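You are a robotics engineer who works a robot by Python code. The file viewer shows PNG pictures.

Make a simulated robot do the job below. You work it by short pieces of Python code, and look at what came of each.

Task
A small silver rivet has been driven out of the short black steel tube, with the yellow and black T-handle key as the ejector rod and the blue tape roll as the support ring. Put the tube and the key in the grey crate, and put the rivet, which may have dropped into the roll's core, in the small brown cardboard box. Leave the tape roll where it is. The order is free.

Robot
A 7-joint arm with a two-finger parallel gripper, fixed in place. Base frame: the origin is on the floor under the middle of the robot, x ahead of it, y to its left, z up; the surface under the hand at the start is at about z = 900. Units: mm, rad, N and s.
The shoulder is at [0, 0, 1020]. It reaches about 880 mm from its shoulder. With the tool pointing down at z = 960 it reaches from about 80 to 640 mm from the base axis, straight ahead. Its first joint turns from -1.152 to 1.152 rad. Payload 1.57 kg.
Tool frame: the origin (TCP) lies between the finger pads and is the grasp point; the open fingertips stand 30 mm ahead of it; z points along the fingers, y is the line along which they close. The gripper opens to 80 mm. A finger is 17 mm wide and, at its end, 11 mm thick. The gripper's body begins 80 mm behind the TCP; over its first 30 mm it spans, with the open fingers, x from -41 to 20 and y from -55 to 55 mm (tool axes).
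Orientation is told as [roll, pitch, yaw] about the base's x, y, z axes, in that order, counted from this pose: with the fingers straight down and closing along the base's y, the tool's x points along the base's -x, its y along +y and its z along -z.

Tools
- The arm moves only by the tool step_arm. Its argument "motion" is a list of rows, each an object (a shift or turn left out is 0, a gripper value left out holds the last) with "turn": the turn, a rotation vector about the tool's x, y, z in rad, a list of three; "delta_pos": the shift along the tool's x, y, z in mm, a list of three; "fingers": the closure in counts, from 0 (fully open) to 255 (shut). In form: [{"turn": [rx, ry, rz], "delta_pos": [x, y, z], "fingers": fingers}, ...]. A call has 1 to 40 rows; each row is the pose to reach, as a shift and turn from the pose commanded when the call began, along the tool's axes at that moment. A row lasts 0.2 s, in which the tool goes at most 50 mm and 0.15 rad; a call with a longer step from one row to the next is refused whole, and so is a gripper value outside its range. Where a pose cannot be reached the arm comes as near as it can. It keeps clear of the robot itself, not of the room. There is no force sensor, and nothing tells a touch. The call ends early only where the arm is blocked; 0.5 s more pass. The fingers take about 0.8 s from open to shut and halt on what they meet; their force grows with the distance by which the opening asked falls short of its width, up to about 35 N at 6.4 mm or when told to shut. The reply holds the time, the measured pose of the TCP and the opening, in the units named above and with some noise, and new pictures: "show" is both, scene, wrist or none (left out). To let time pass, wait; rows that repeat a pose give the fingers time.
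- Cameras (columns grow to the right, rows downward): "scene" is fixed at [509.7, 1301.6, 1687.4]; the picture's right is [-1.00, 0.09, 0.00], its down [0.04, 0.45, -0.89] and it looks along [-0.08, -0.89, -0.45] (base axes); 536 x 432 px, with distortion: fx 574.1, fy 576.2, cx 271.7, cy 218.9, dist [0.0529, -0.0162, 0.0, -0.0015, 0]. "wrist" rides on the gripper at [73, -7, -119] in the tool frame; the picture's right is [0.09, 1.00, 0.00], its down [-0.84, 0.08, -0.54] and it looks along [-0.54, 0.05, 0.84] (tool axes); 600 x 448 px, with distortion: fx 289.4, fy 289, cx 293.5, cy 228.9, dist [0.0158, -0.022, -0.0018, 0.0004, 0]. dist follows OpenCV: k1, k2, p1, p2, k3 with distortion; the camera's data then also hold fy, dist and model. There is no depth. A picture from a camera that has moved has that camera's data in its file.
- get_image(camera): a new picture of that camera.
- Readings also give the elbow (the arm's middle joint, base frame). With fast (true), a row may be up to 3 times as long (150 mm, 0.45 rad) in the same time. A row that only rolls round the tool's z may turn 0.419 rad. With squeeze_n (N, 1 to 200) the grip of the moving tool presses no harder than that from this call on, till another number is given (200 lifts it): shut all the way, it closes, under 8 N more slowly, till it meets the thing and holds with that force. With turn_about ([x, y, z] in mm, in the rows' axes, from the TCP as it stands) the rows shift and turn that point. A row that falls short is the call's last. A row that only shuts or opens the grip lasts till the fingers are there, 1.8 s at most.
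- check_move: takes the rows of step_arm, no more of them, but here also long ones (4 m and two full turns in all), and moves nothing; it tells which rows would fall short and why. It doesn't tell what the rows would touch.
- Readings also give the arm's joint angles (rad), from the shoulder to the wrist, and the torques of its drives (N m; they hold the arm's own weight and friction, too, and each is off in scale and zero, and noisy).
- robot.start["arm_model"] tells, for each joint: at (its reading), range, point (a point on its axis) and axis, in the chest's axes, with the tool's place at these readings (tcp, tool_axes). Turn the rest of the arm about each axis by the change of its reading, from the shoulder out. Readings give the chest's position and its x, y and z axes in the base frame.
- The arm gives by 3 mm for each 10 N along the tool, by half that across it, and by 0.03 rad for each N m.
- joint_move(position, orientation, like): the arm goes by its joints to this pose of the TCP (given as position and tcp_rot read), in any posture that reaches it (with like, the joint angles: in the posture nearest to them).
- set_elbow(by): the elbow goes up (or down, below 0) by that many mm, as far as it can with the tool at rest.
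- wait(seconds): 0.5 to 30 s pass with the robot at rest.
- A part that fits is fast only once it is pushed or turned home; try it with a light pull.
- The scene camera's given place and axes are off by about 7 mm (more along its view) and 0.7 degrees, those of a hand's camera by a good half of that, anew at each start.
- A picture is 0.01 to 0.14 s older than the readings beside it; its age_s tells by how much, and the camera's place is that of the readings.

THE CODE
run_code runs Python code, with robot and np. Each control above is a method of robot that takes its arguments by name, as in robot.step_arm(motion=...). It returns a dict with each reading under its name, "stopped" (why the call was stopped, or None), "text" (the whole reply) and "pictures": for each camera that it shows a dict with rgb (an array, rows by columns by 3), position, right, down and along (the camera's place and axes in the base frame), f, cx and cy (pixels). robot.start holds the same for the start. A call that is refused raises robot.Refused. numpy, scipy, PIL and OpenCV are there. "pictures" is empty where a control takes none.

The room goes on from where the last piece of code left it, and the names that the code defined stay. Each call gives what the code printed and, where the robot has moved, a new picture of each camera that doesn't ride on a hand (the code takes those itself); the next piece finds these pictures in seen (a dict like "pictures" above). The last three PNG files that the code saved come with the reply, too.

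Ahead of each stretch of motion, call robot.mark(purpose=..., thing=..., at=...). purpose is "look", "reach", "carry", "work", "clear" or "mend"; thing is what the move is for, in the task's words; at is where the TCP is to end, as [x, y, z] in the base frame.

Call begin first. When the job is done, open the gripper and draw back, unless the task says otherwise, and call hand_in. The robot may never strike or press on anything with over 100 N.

Request:
begin()

```text
The code runs in /workdir/runs/start0.
t: 0.0
position: [310.7, 65.8, 1312.8]
tcp_rot: [0.0, 0.002, 0.0]
grip_width: 80.1
joint angles: [-0.209, 0.236, -0.267, 1.168, 0.0, 2.005, 0.209]
joint torques: [-0.13, -5.82, -4.7, -3.67, 0.0, -0.01, 0.01]
elbow: [65.4, 13.8, 1383.8]
chest position: [-1.1, 0.7, 1020.2]
chest axes: [[1.0, 0.0, 0.0], [0.0, 1.0, 0.0], [0.0, 0.0, 1.0]]
at 0 s; pictures: scene
```

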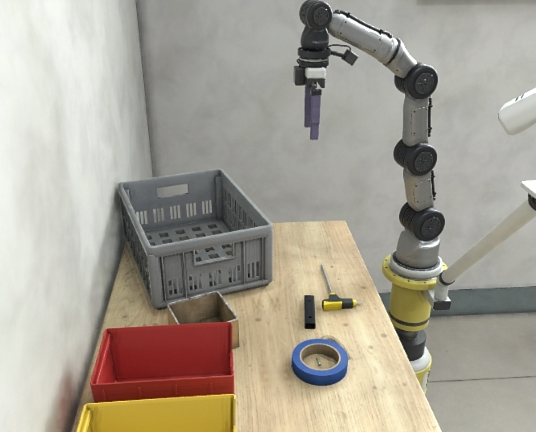

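```python
import numpy as np, cv2, json
from PIL import Image
print({k:(v if k!='pictures' else list(v.keys())) for k,v in robot.start.items()})
r=robot.get_image(camera='scene'); 
print(r['text'])
sc=r['pictures']['scene']
print({k:v for k,v in sc.items() if k!='rgb'})
w=robot.get_image(camera='wrist')['pictures']['wrist']
print({k:v for k,v in w.items() if k!='rgb'})
Image.fromarray(sc['rgb']).resize((1608,1296),Image.LANCZOS).save('s.png')
Image.fromarray(w['rgb']).resize((1200,896),Image.LANCZOS).save('w.png')
Image.fromarray(sc['rgb'][250:400,270:390]).resize((960,1200),Image.BICUBIC).save('s2.png')
```

```text
{'stopped': None, 'text': 't: 0.0\nposition: [310.7, 65.8, 1312.8]\ntcp_rot: [0.0, 0.002, 0.0]\ngrip_width: 80.1\njoint angles: [-0.209, 0.236, -0.267, 1.168, 0.0, 2.005, 0.209]\njoint torques: [-0.13, -5.82, -4.7, -3.67, 0.0, -0.01, 0.01]\nelbow: [65.4, 13.8, 1383.8]\nchest position: [-1.1, 0.7, 1020.2]\nchest axes: [[1.0, 0.0, 0.0], [0.0, 1.0, 0.0], [0.0, 0.0, 1.0]]', 't': 0.0, 'position': [310.7, 65.8, 1312.8], 'tcp_rot': [0.0, 0.002, 0.0], 'grip_width': 80.1, 'joint angles': [-0.209, 0.236, -0.267, 1.168, 0.0, 2.005, 0.209], 'joint torques': [-0.13, -5.82, -4.7, -3.67, 0.0, -0.01, 0.01], 'elbow': [65.4, 13.8, 1383.8], 'chest position': [-1.1, 0.7, 1020.2], 'chest axes': [[1.0, 0.0, 0.0], [0.0, 1.0, 0.0], [0.0, 0.0, 1.0]], 'pictures': ['scene', 'wrist'], 'arm_model': {'at': [-0.20926, 0.23632, -0.26738, 1.1671, 0.0, 2.00538, 0.20909], 'range': [[-1.11701, 1.11701], [-1.46608, 2.05949], [-0.45379, 1.65806], [0.03491, 2.56563], [-2.86234, 2.86234], [-2.00713, 2.00713], [-3.00197, 3.00197]], 'point': [[0.0, 0.0, -118.0], [0.0, 0.0, 0.0], [42.3, 9.0, 179.7], [64.7, 13.7, 365.3], [135.4, 28.7, 430.4], [310.6, 65.9, 513.6], [310.6, 65.9, 447.6]], 'axis': [[0.0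, 0.0, -1.0], [-0.2077, 0.9782, 0.0], [-0.2077, 0.9782, 0.0], [-0.2077, 0.9782, 0.0], [0.8872, 0.1883, 0.4213], [-0.2076, 0.9782, -0.0001], [0.0002, 0.0, -1.0]], 'slides': [False, False, False, False, False, False, False], 'tcp': [310.6, 65.9, 292.6], 'tool_axes': [[-1.0, 0.0, -0.0002], [0.0, 1.0, 0.0], [0.0002, 0.0, -1.0]]}}
taken
{'position': array([ 509.7, 1301.6, 1687.4]), 'right': array([-0.9957,  0.0926,  0.    ]), 'down': array([ 0.0417,  0.4486, -0.8928]), 'along': array([-0.0827, -0.8889, -0.4505]), 'f': 574.1, 'cx': 271.7, 'cy': 218.9, 'fy': 576.2, 'dist': array([ 0.0529, -0.0162,  0.    , -0.0015,  0.    ]), 'model': 'radial', 'age_s': 0.042}
{'position': array([ 238.2,   60.5, 1431.7]), 'right': array([-0.0935,  0.9956,  0.0012]), 'down': array([0.8366, 0.0779, 0.5423]), 'along': array([ 0.5398,  0.0517, -0.8402]), 'f': 289.4, 'cx': 293.5, 'cy': 228.9, 'fy': 289.0, 'dist': array([ 0.0158, -0.022 , -0.0018,  0.0004,  0.    ]), 'model': 'radial', 'age_s': 0.032}
at 0 s; pictures: s.png, w.png, s2.png
```

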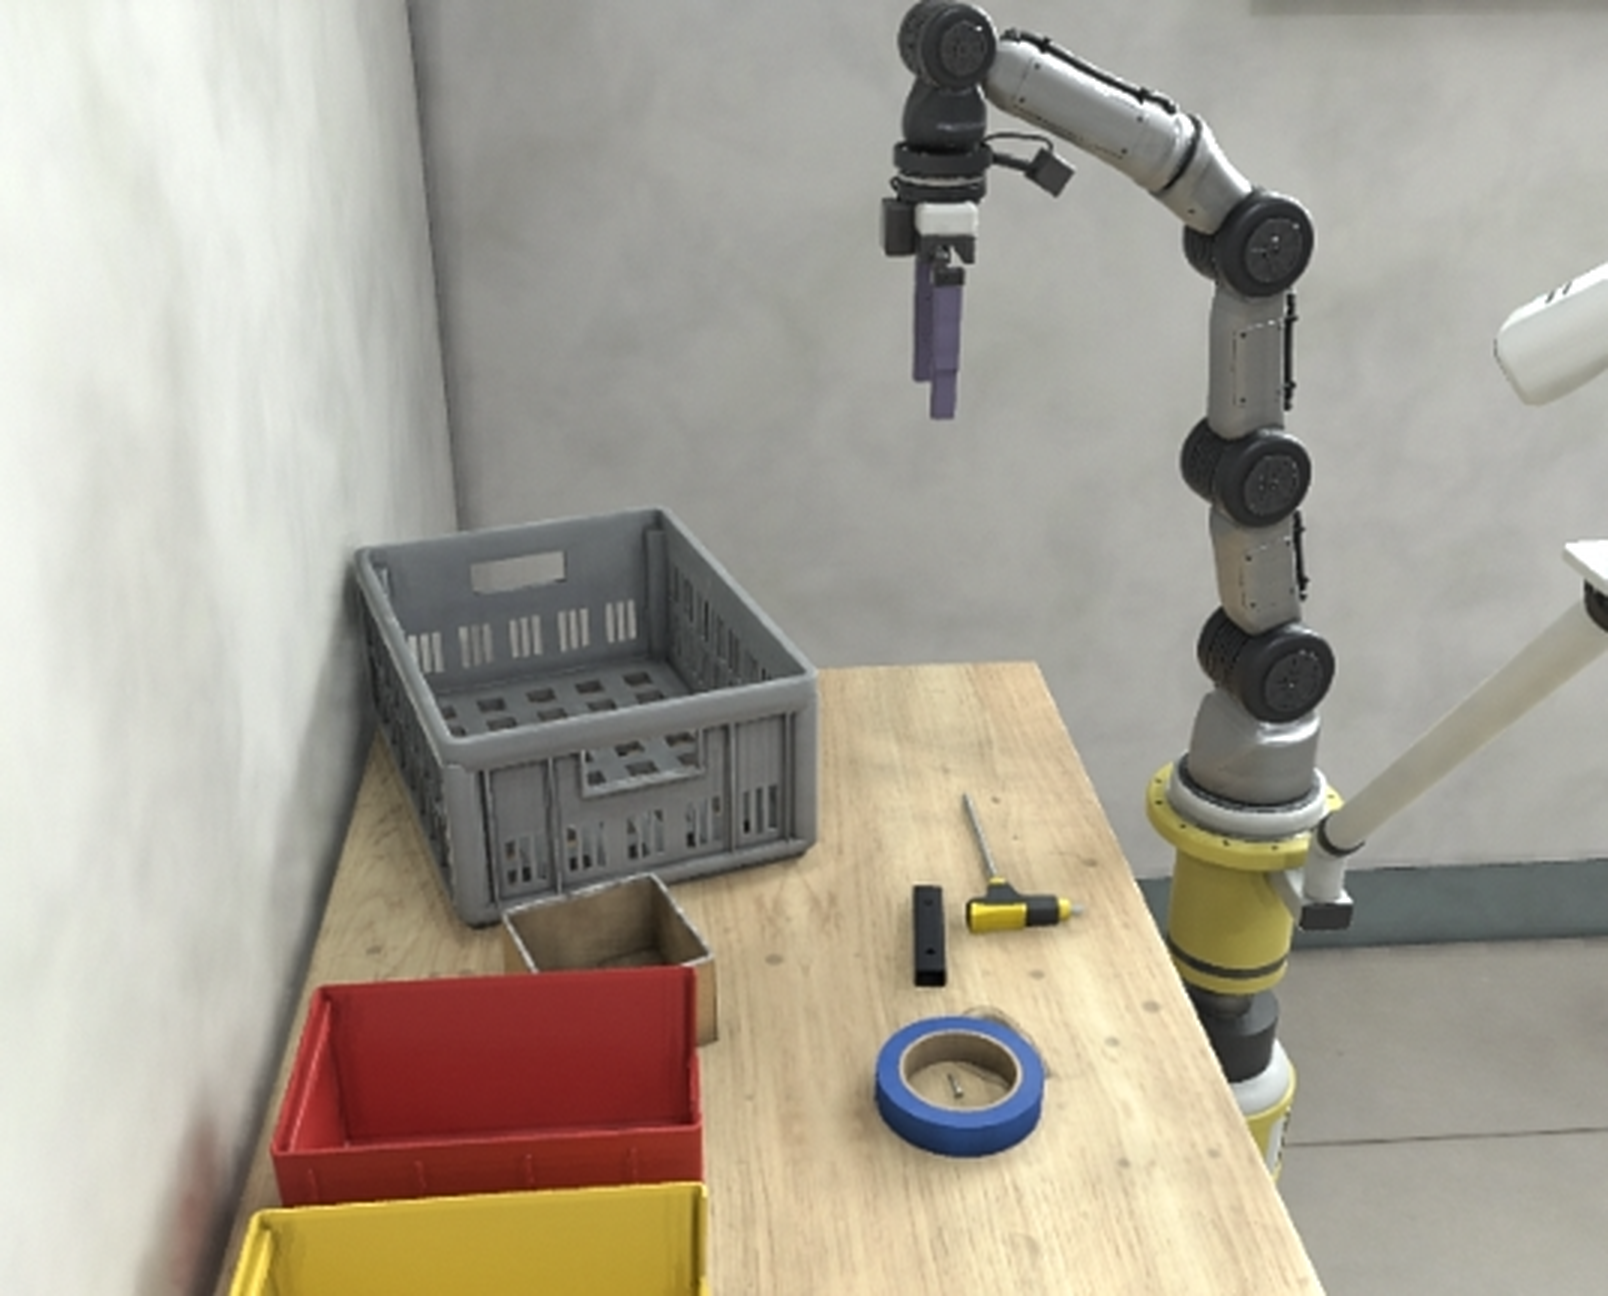

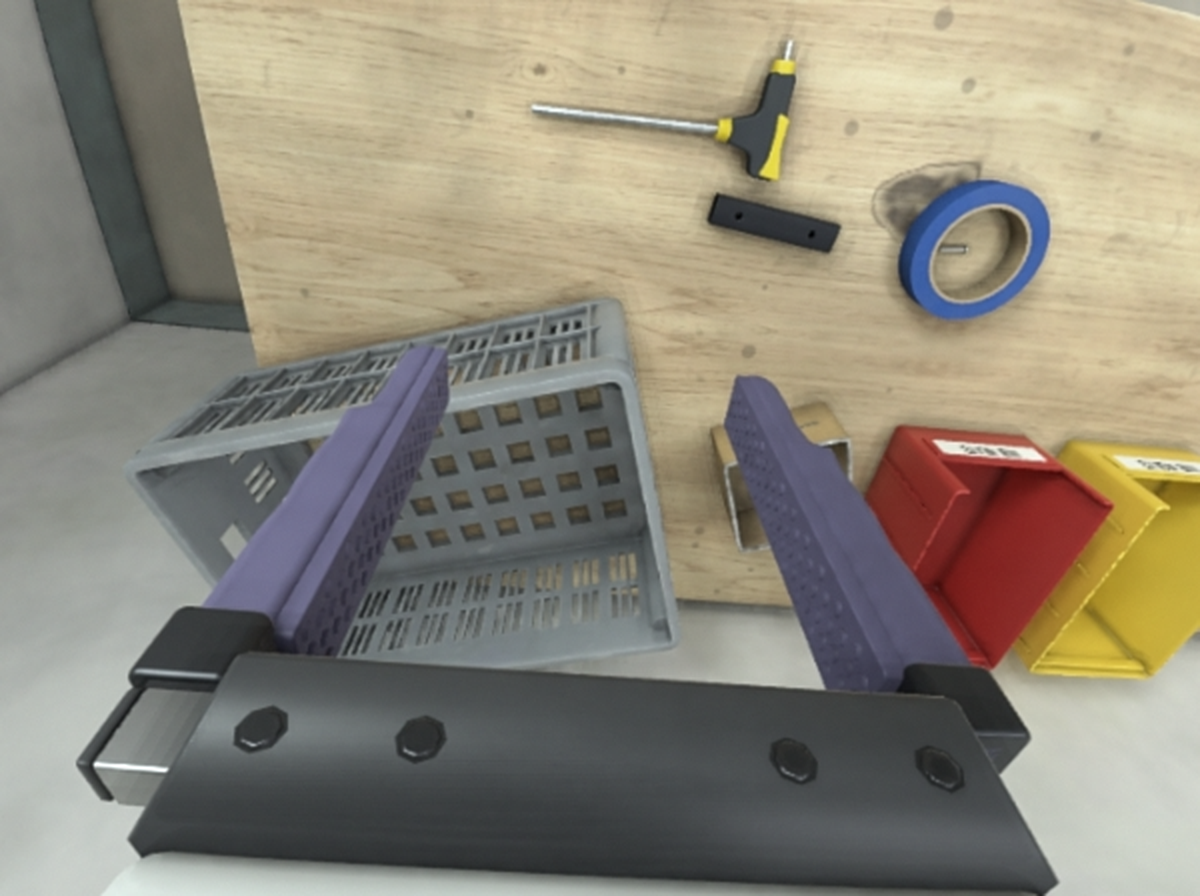

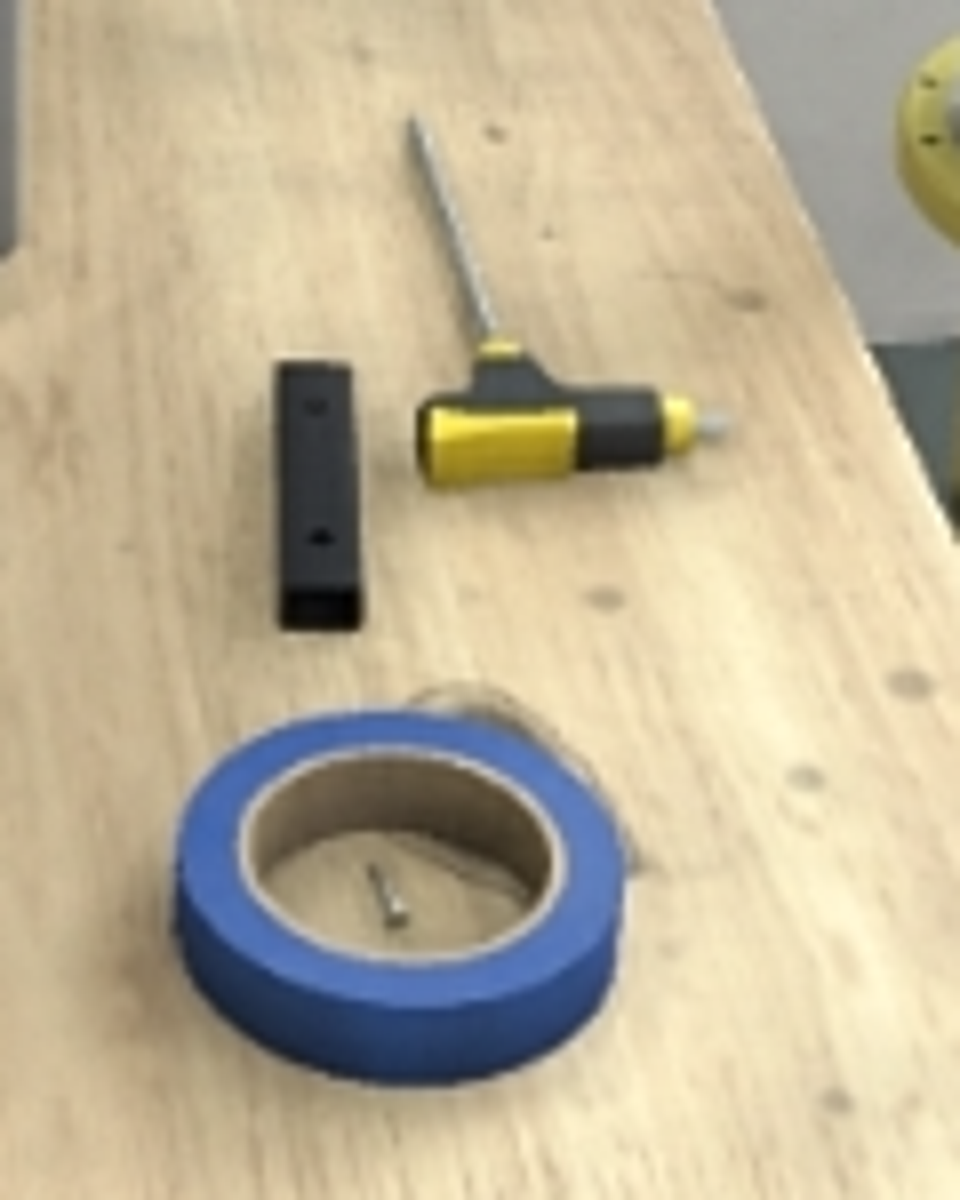

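```python
from scipy.spatial.transform import Rotation as Rot
def Kd(p): return np.array([[p['f'],0,p['cx']],[0,p.get('fy',p['f']),p['cy']],[0,0,1.]]), np.array(p['dist'],float)
def Rc(p):
    M=np.array([p['right'],p['down'],p['along']],float); U,_,Vt=np.linalg.svd(M); return U@Vt
def ray(p,u,v):
    K,d=Kd(p); x=cv2.undistortPoints(np.array([[[u,v]]],float),K,d)[0,0]
    dv=Rc(p).T@np.array([x[0],x[1],1]); return np.array(p['position'],float),dv/np.linalg.norm(dv)
def onz(p,u,v,z):
    o,d=ray(p,u,v); return o+d*(z-o[2])/d[2]
def proj(p,X):
    K,d=Kd(p); X=np.atleast_2d(np.array(X,float)); Xc=(X-p['position'])@Rc(p).T
    return cv2.projectPoints(Xc,np.zeros(3),np.zeros(3),K,d)[0][:,0]
def tri(obs):
    A=np.zeros((3,3));b=np.zeros(3);rs=[]
    for p,u,v in obs:
        o,d=ray(p,u,v);P=np.eye(3)-np.outer(d,d);A+=P;b+=P@o;rs.append((o,P))
    X=np.linalg.solve(A,b);return X,[round(float(np.linalg.norm(P@(X-o))),1) for o,P in rs]
def avg(cam,n=6):
    ps=[robot.get_image(camera=cam)['pictures'][cam] for i in range(n)]
    p=dict(ps[-1]);p['rgb']=np.mean([q['rgb'].astype(float) for q in ps],0).round().astype(np.uint8)
    p['position']=np.mean([q['position'] for q in ps],0)
    for k in ['right','down','along']: p[k]=np.mean([q[k] for q in ps],0)
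    return p
def crop(p,u0,v0,u1,v1,s,name,grid=10,gam=1.0,pts=None):
    im=p['rgb'][v0:v1,u0:u1]
    im=(255*(im/255.)**gam).astype(np.uint8)
    im=cv2.resize(im,None,fx=s,fy=s,interpolation=cv2.INTER_CUBIC).copy()
    for u in range((u0+grid-1)//grid*grid,u1,grid):
        x=int((u-u0+.5)*s);cv2.line(im,(x,0),(x,10),(255,0,0),1);cv2.putText(im,str(u),(x-12,22),0,0.4,(255,0,0),1)
    for v in range((v0+grid-1)//grid*grid,v1,grid):
        y=int((v-v0+.5)*s);cv2.line(im,(0,y),(10,y),(255,0,0),1);cv2.putText(im,str(v),(12,y+4),0,0.4,(255,0,0),1)
    if pts is not None:
        for u,v in pts: cv2.circle(im,(int((u-u0+.5)*s),int((v-v0+.5)*s)),2,(0,255,0),-1)
    Image.fromarray(im).save(name)
np.set_printoptions(precision=1,suppress=True)
S0=avg('scene');W0=avg('wrist')
crop(W0,250,10,430,140,8,'a.png',gam=0.8)
crop(W0,430,70,540,170,10,'b.png')
crop(S0,280,255,370,395,10,'c.png',gam=0.8)
```

```text
at 0 s; pictures: a.png, b.png, c.png
```

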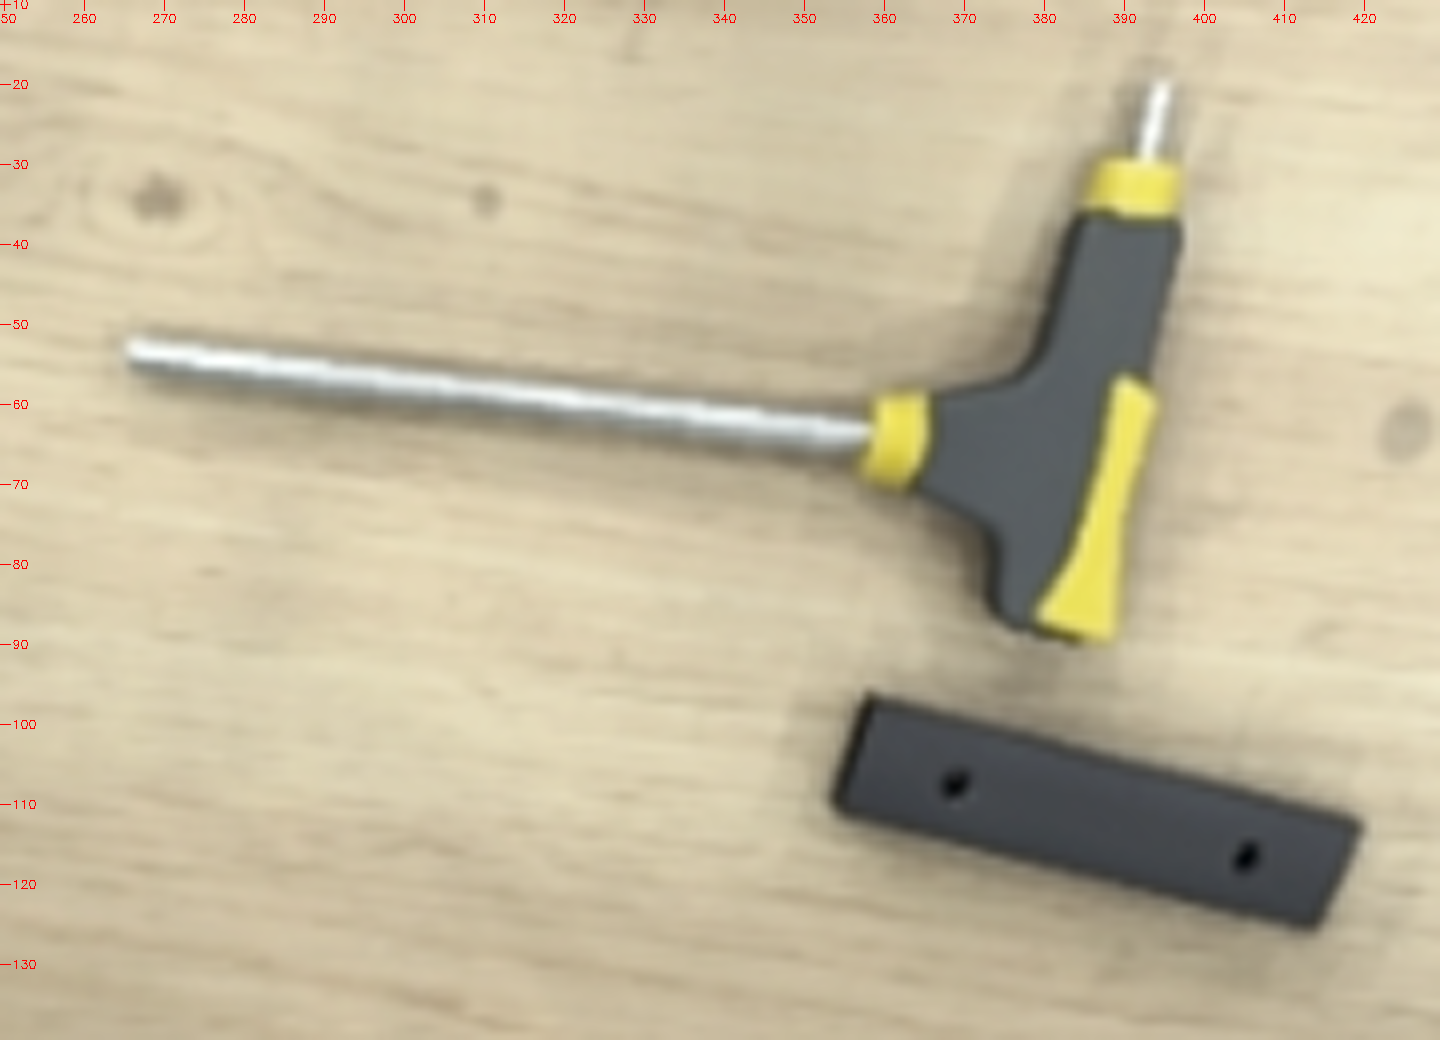

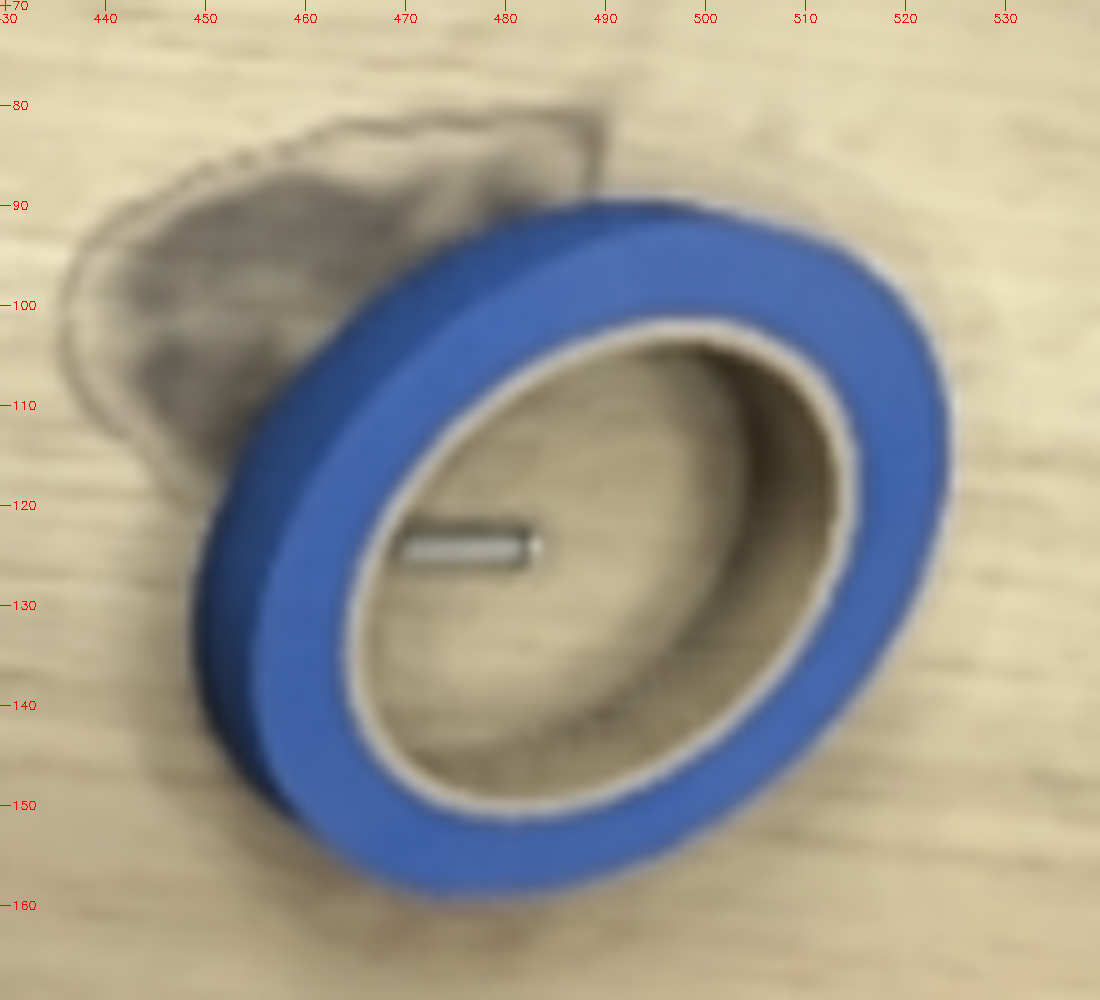

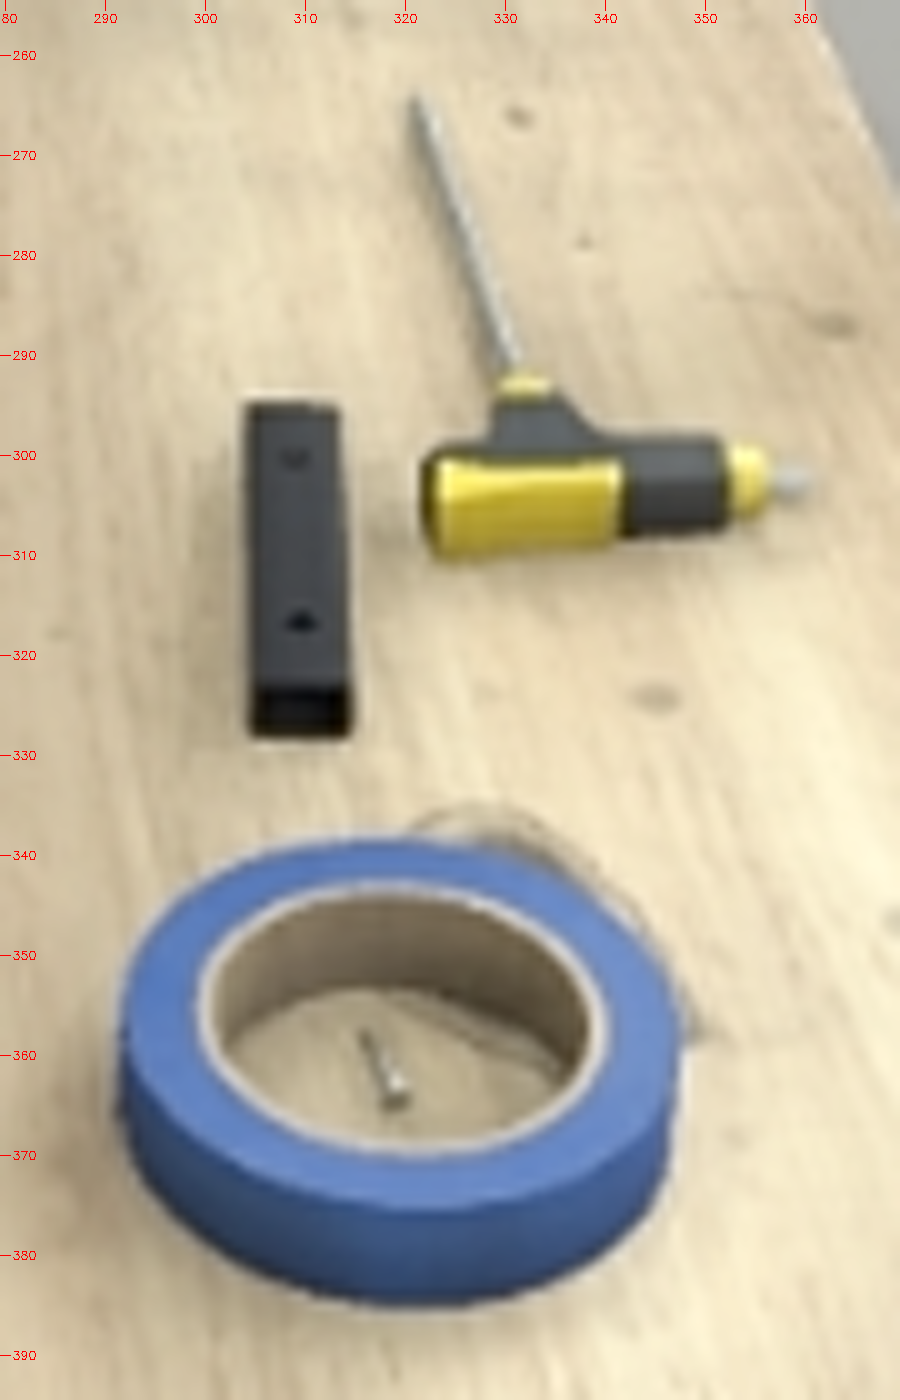

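```python
pairs={'knot1':((269.3,34.3),(331.3,266.2)),'knot2':((310.2,34.5),(338,278.7)),'knot3':((425.2,63.3),(345,324.3)),
'keytip':((265.3,53.5),(321,264)),'collar':((361.5,64),(331.8,293)),'stub':((394.7,19.5),(360.5,302.7)),
'hole1':((368.8,107.4),(309,300.3)),'hole2':((405.3,116.6),(309.6,316.6)),'rivhead':((482.5,124.2),(319,364)),
'tubeA':((358,96),(313.3,295)),'tubeB':((354,110.5),(304,294.7)),'tubeC':((419.8,112.3),(314.6,322.7)),'tubeD':((414,126),(304.5,323))}
for k,(a,b) in pairs.items():
    print(k,*tri([(W0,*a),(S0,*b)]),'W900',onz(W0,*a,900),'S900',onz(S0,*b,900))
crop(S0,105,155,285,355,6,'a.png',gam=0.8)
crop(W0,50,135,440,345,4,'b.png',grid=20,gam=0.8)
```

```text
knot1 [232.7  23.1 892.6] [0.0, 0.0] W900 [232.8  23.6 900. ] S900 [235.2  35.  900. ]
knot2 [227.1  85.8 893.6] [0.0, 0.0] W900 [227.3  85.5 900. ] S900 [229.5  95.7 900. ]
knot3 [248.4 274.5 895. ] [0.4, 0.4] W900 [248.  272.6 900. ] S900 [250.4 280.9 900. ]
keytip [259.   18.3 897.9] [0.6, 0.6] W900 [258.3  18.6 900. ] S900 [260.2  21.6 900. ]
collar [258.9 169.8 908.7] [0.8, 0.8] W900 [258.4 171.8 900. ] S900 [256.9 157.  900. ]
stub [197.7 207.3 903.2] [0.5, 0.5] W900 [196.9 208.3 900. ] S900 [196.9 202.8 900. ]
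hole1 [319.1 196.1 909.8] [0.2, 0.2] W900 [320.8 198.6 900. ] S900 [316.5 182.2 900. ]
hole2 [327.6 261.  911.5] [0.2, 0.2] W900 [329.8 265.4 900. ] S900 [324.8 245.6 900. ]
rivhead [329.8 405.  900.6] [0.2, 0.2] W900 [329.6 405.4 900. ] S900 [329.8 404.3 900. ]
tubeA [304.5 174.2 908.8] [0.7, 0.7] W900 [304.9 176.3 900. ] S900 [302.8 161.3 900. ]
tubeB [326.8 172.2 909.7] [0.4, 0.4] W900 [328.  174.3 900. ] S900 [325. 158. 900.]
tubeC [319.3 283.5 910.9] [0.4, 0.4] W900 [320.6 288.3 900. ] S900 [317. 269. 900.]
tubeD [341.9 281.3 910.1] [0.1, 0.1] W900 [343.8 285.6 900. ] S900 [339.7 268.  900. ]
at 0 s; pictures: a.png, b.png
```

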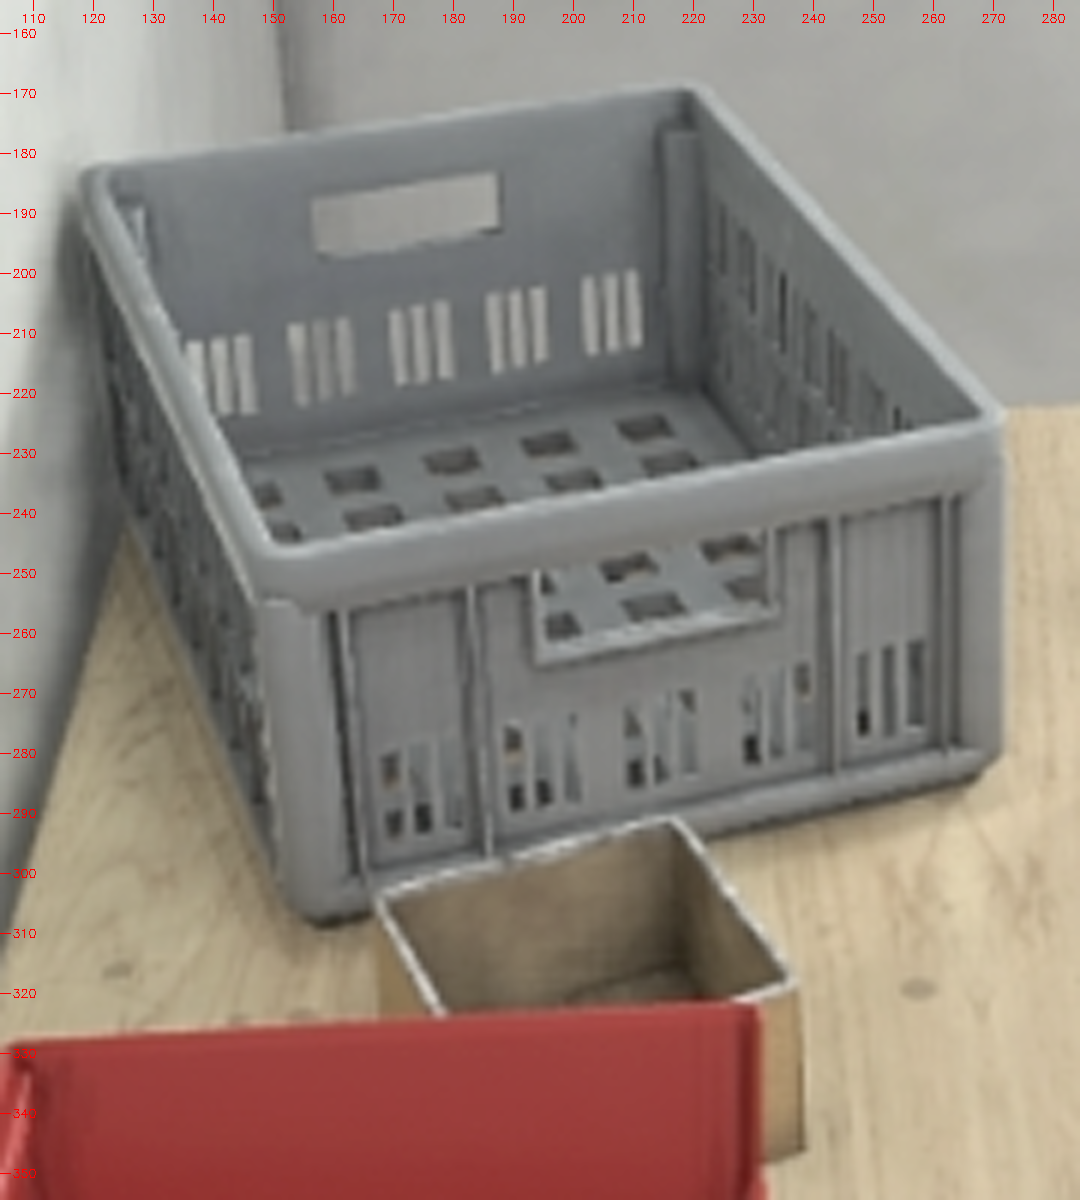

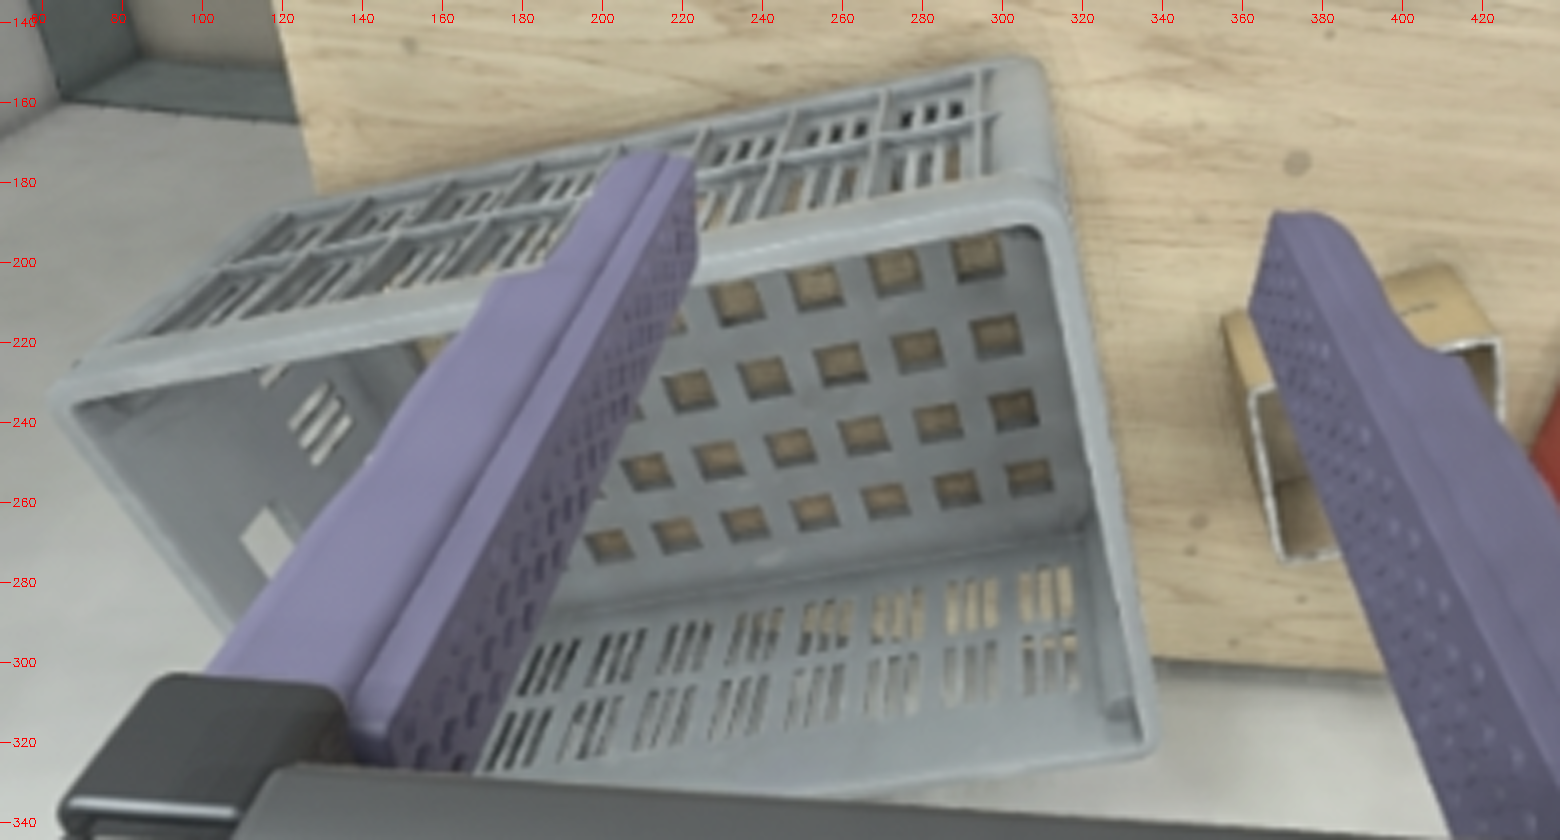

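```python
pairs={'crate_near_robot+y':((312,187),(270,223.5)),'crate_near-y':((65,235),(220,169.5)),'crate_far+y':((337,321),(149,247)),
'box1':((362.5,233),(217,291)),'box2':((424,220),(236.5,318.5)),'box3':((370,274),(167.5,304)),'box2bot':((411,200),(238.5,346)),'knot':((373.7,175),(257.3,319.3)),'knot5':((349,265),(124,316))}
for k,(a,b) in pairs.items():
    print(k,*tri([(W0,*a),(S0,*b)]))
print(onz(S0,120,183,1035))
for z in (920,925):
  print([onz(W0,u,v,z) for u,v in [(465.5,135),(481,149.5),(513,118),(498,103.5)]])
print(onz(W0,469.5,124.2,902),onz(S0,316,358,898))
for uv in [(294,198),(298,218),(303,237),(306.5,254),(273,201.5),(254,205.5),(233.5,210),(222,231.5),(211,252),(202,271)]: print(uv,onz(W0,*uv,905))
print(onz(W0,289,193.5,905),onz(W0,298,192,905),onz(W0,300,203,905),onz(W0,289,204.5,905))
```

```text
crate_near_robot+y [ 402.   101.7 1067.3] [0.1, 0.1]
crate_near-y [ 516.4 -262.7 1063.7] [2.0, 2.0]
crate_far+y [ 674.8  184.8 1064.9] [0.6, 0.6]
box1 [532.6 222.4 967.4] [1.0, 1.0]
box2 [493.  329.4 968.6] [0.7, 0.7]
box3 [637.2 261.9 966.2] [0.8, 0.8]
box2bot [489.6 328.4 896. ] [0.3, 0.3]
knot [443.2 238.6 895.3] [0.5, 0.5]
knot5 [713.2 233.3 897.4] [33.3, 33.3]
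[ 801.1 -252.2 1035. ]
[array([346.4, 371. , 920. ]), array([368.4, 409.2, 920. ]), array([311.4, 439.7, 920. ]), array([292. , 403.5, 920. ])]
[array([345.3, 368. , 925. ]), array([367.2, 405.8, 925. ]), array([310.7, 436. , 925. ]), array([291.5, 400.1, 925. ])]
[331.5 381.2 902. ] [332.5 383.5 898. ]
(294, 198) [502.3  86.9 905. ]
(298, 218) [548.4  99.8 905. ]
(303, 237) [595.9 115.8 905. ]
(306.5, 254) [642.2 129.  905. ]
(273, 201.5) [514.2  45.  905. ]
(254, 205.5) [527.    6.6 905. ]
(233.5, 210) [541.6 -35.5 905. ]
(222, 231.5) [597.8 -61.4 905. ]
(211, 252) [656.7 -88.6 905. ]
(202, 271) [ 716.3 -113.5  905. ]
[493.2  76.  905. ] [488.2  93.6 905. ] [512.5 100.3 905. ] [518.   78.1 905. ]
at 0 s; pictures: none, as the robot has not moved
```

```python
for n,uv in {'hl1':(383.5,37),'hr1':(397,38),'hl2':(380,52),'hr2':(393.5,54),'hl3':(373,83),'hr3':(388.7,89),'end':(382,89),'ycol':(391.5,33),'neckL':(377,57)}.items(): print(n,onz(W0,*uv,907))
R0=np.diag([-1.,1,-1])
def RR(yaw,pitch=0,roll=0): return Rot.from_euler('xyz',[roll,pitch,yaw]).as_matrix()@R0
def cnt(w): return int(round(np.clip(255*(1-w/80.),0,255)))
cmd={'p':np.array([310.6,65.9,1312.7]),'R':RR(0),'w':80.}
def plan(wps,R1=None,w1=None,vmax=45,amax=18,blend=50,rspan=(0,1),wspan=(0,1),vend=None):
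    P=[cmd['p']]+[np.array(x,float) for x in wps]
    pts=[P[0]]
    for i in range(1,len(P)-1):
        a,b,c=P[i-1],P[i],P[i+1];la,lc=np.linalg.norm(b-a),np.linalg.norm(c-b)
        bl=blend[i-1] if hasattr(blend,'__len__') else blend
        da=min(bl,la*(0.5 if i>1 else 0.9));dc=min(bl,lc*(0.5 if i<len(P)-2 else 0.9))
        s=b+(a-b)/la*da;e=b+(c-b)/lc*dc
        for t in np.linspace(0,1,30): pts.append((1-t)**2*s+2*t*(1-t)*b+t*t*e)
    pts.append(P[-1]);pts=np.array(pts)
    sl=np.r_[0,np.cumsum(np.linalg.norm(np.diff(pts,axis=0),axis=1))];L=sl[-1]
    R1=cmd['R'] if R1 is None else R1; w1=cmd['w'] if w1 is None else w1
    rv=Rot.from_matrix(cmd['R'].T@R1).as_rotvec()
    ss=np.linspace(0,L,2000);sm=lambda x:(lambda y:y*y*(3-2*y))(np.clip(x,0,1))
    fr=sm((ss/L-rspan[0])/(rspan[1]-rspan[0]))
    v=np.minimum(vmax,np.minimum(np.sqrt(2*amax*ss+4),np.sqrt(2*(vend or amax)*(L-ss)+4)))
    v=np.minimum(v,0.135/(np.abs(np.gradient(fr,ss))*np.linalg.norm(rv)+1e-9))
    T=np.r_[0,np.cumsum(np.diff(ss)/(0.5*(v[1:]+v[:-1])))];n=int(np.ceil(T[-1]))
    out=[]
    for t in np.linspace(0,T[-1],n+1)[1:]:
        s=np.interp(t,T,ss);p=np.array([np.interp(s,sl,pts[:,k]) for k in range(3)])
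        f=np.interp(s,ss,fr);g=np.clip((s/L-wspan[0])/(wspan[1]-wspan[0]),0,1)
        out.append((p,cmd['R']@Rot.from_rotvec(rv*f).as_matrix(),cmd['w']+(w1-cmd['w'])*g))
    return out
def rows(tr):
    return [{'delta_pos':[float(x) for x in cmd['R'].T@(p-cmd['p'])],'turn':[float(x) for x in Rot.from_matrix(cmd['R'].T@R).as_rotvec()],'fingers':cnt(w)} for p,R,w in tr]
log=[]
def go(tr,**kw):
    r=robot.step_arm(motion=rows(tr),**kw)
    cmd['p'],cmd['R'],cmd['w']=tr[-1]
    print(len(tr),'rows; cmd',cmd['p'],'| stopped',r['stopped']);print(r['text']);log.append(r);return r
def chk(tr): print(robot.check_move(motion=rows(tr))['text'])
A=np.array([402,102.]);eS=np.array([.957,.29]);eT=np.array([.29,-.957])
cr=lambda s,t,z:np.r_[A+s*eS+t*eT,z]
for p,R in [([235,208,1000],RR(0)),([235,208,930],RR(0)),(cr(150,90,1140),RR(.3)),(cr(150,90,938),RR(.3)),([323,228,930],RR(1.43)),(cr(100,190,1140),RR(1.8)),(cr(100,190,938),RR(1.8)),([331,393,928],RR(1.66)),([555,290,1020],RR(1.9)),([555,290,935],RR(1.9))]:
    print(np.array(p));chk([(np.array(p,float),R,80)])
```

```text
hl1 [220.2 195.5 907. ]
hr1 [219.5 216.2 907. ]
hl2 [239.6 195.2 907. ]
hr2 [240.3 216.7 907. ]
hl3 [282.8 194.8 907. ]
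hr3 [289.1 222.6 907. ]
end [290.1 211.7 907. ]
ycol [214.1 206.2 907. ]
neckL [246.6 192.2 907. ]
[ 235  208 1000]
every row is in reach
[235 208 930]
every row is in reach
[ 571.6   59.4 1140. ]
would fall short: row 1 (row 1: joint 6 at its end (1 is at the shoulder); short by 6.0 mm and 0.0 rad; no clear posture reaches the last pose from here; it does with the tool turned by [0.07, -0.244, 0.0] rad about the base axes)
[571.6  59.4 938. ]
every row is in reach
[323 228 930]
every row is in reach
[ 552.8  -50.8 1140. ]
every row is in reach
[552.8 -50.8 938. ]
every row is in reach
[331 393 928]
every row is in reach
[ 555  290 1020]
every row is in reach
[555 290 935]
every row is in reach
at 0 s; pictures: scene
```

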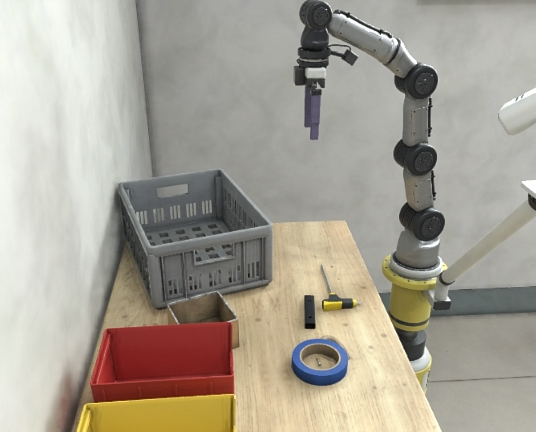

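```python
robot.mark(purpose='reach',thing='yellow and black T-handle key',at=[233,206,930])
r=go(plan([[233,206,1080],[233,206,985]],w1=48,blend=90))
W1=avg('wrist');print({k:v for k,v in W1.items() if k!='rgb'})
crop(W1,0,0,600,448,2,'a.png',grid=50)
```

```text
11 rows; cmd [233. 206. 985.] | stopped None
t: 2.6
position: [233.2, 205.4, 984.7]
tcp_rot: [0.0, 0.0, -0.002]
grip_width: 48.1
joint angles: [-0.724, 0.042, 0.176, 2.082, -0.002, 0.838, 0.728]
joint torques: [-0.04, -5.94, -5.95, -3.24, 0.06, -0.02, -0.05]
elbow: [58.2, 50.5, 1377.5]
joints allow a turn about the tool's z of: [2.269, -3.665]
chest position: [-1.1, 0.7, 1020.2]
chest axes: [[1.0, 0.0, 0.0], [0.0, 1.0, 0.0], [0.0, 0.0, 1.0]]
{'position': array([ 161.4,  201.5, 1103.7]), 'right': array([-0.1,  1. ,  0. ]), 'down': array([0.8, 0.1, 0.5]), 'along': array([ 0.5,  0. , -0.8]), 'f': 289.4, 'cx': 293.5, 'cy': 228.9, 'fy': 289.0, 'dist': array([ 0., -0., -0.,  0.,  0.]), 'model': 'radial', 'age_s': 0.022}
at 3 s; pictures: scene, a.png
```

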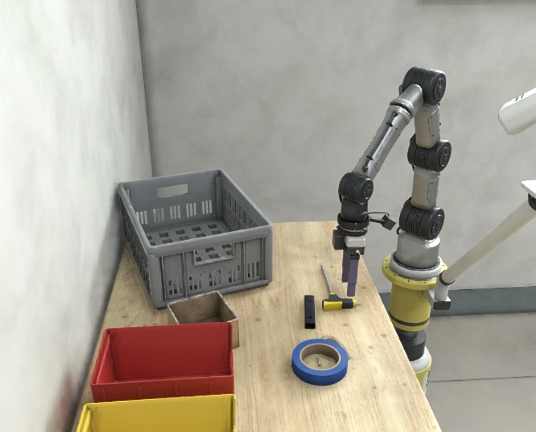

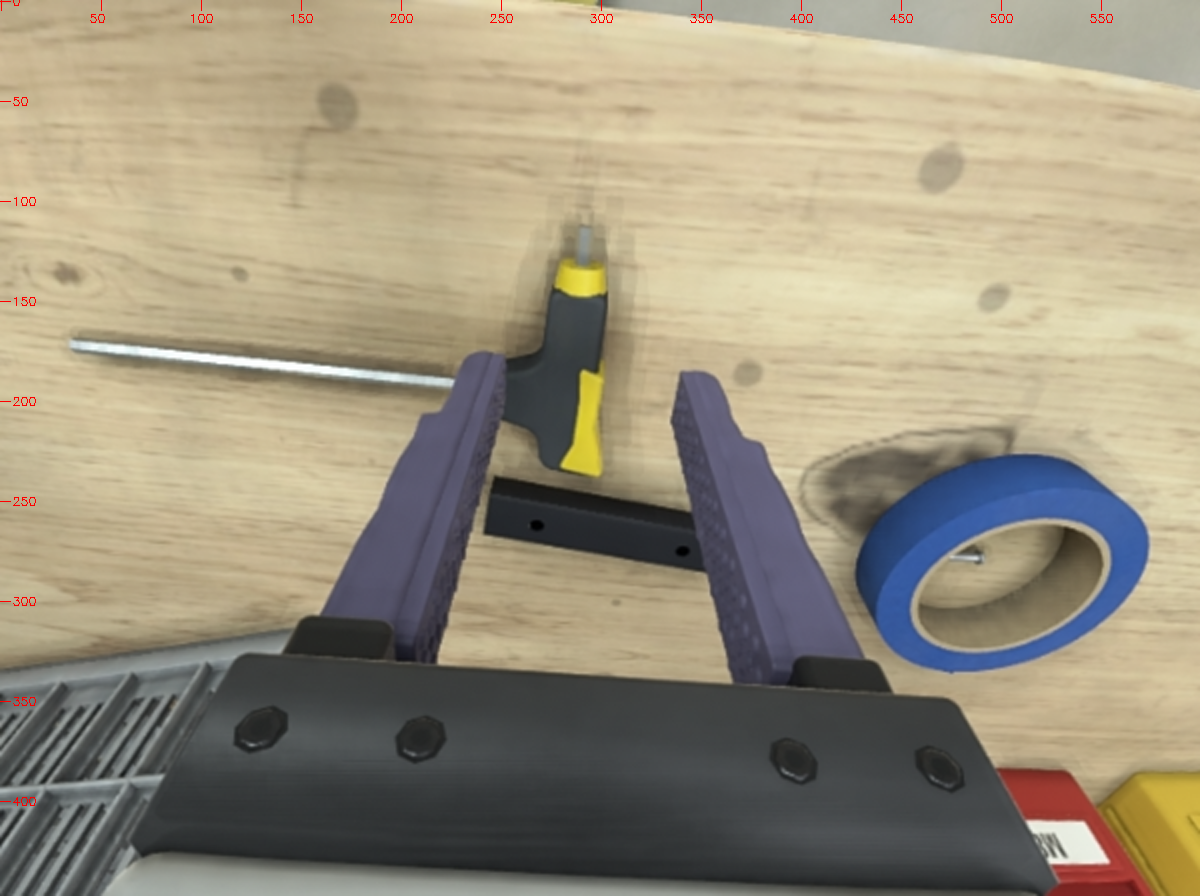

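```python
np.set_printoptions(precision=2,suppress=True)
crop(W1,200,100,400,300,6,'a.png',gam=0.8)
crop(W0,180,160,420,230,6,'b.png',gam=0.8)
crop(W0,200,0,600,160,4,'c.png',gam=1.3,grid=20)
def tool_pose(r): return np.array(r['position']),RR(r['tcp_rot'][2],r['tcp_rot'][1],r['tcp_rot'][0])
for W,rr in((W0,robot.start),(W1,r)):
    p,R=tool_pose(rr);print(R.T@(W['position']-p),(Rc(W)@R).round(4).tolist())
    hw=rr['grip_width']/2
    print(proj(W,[p+R@np.array([x,y,30]) for y in(-hw,hw) for x in (8.5,-8.5)]))
```

```text
[  72.74   -5.3  -118.75] [[0.0935, 0.9956, -0.001], [-0.8355, 0.0779, -0.5439], [-0.5415, 0.0517, 0.8391]]
[[218.63 173.89]
 [220.05 201.58]
 [363.32 186.47]
 [356.82 212.8 ]]
[  71.79   -4.04 -119.  ] [[0.0911, 0.9958, -0.0006], [-0.8356, 0.0761, -0.544], [-0.5417, 0.0501, 0.8391]]
[[246.31 174.59]
 [246.26 202.15]
 [333.39 182.01]
 [328.56 208.77]]
at 3 s; pictures: a.png, b.png, c.png
```

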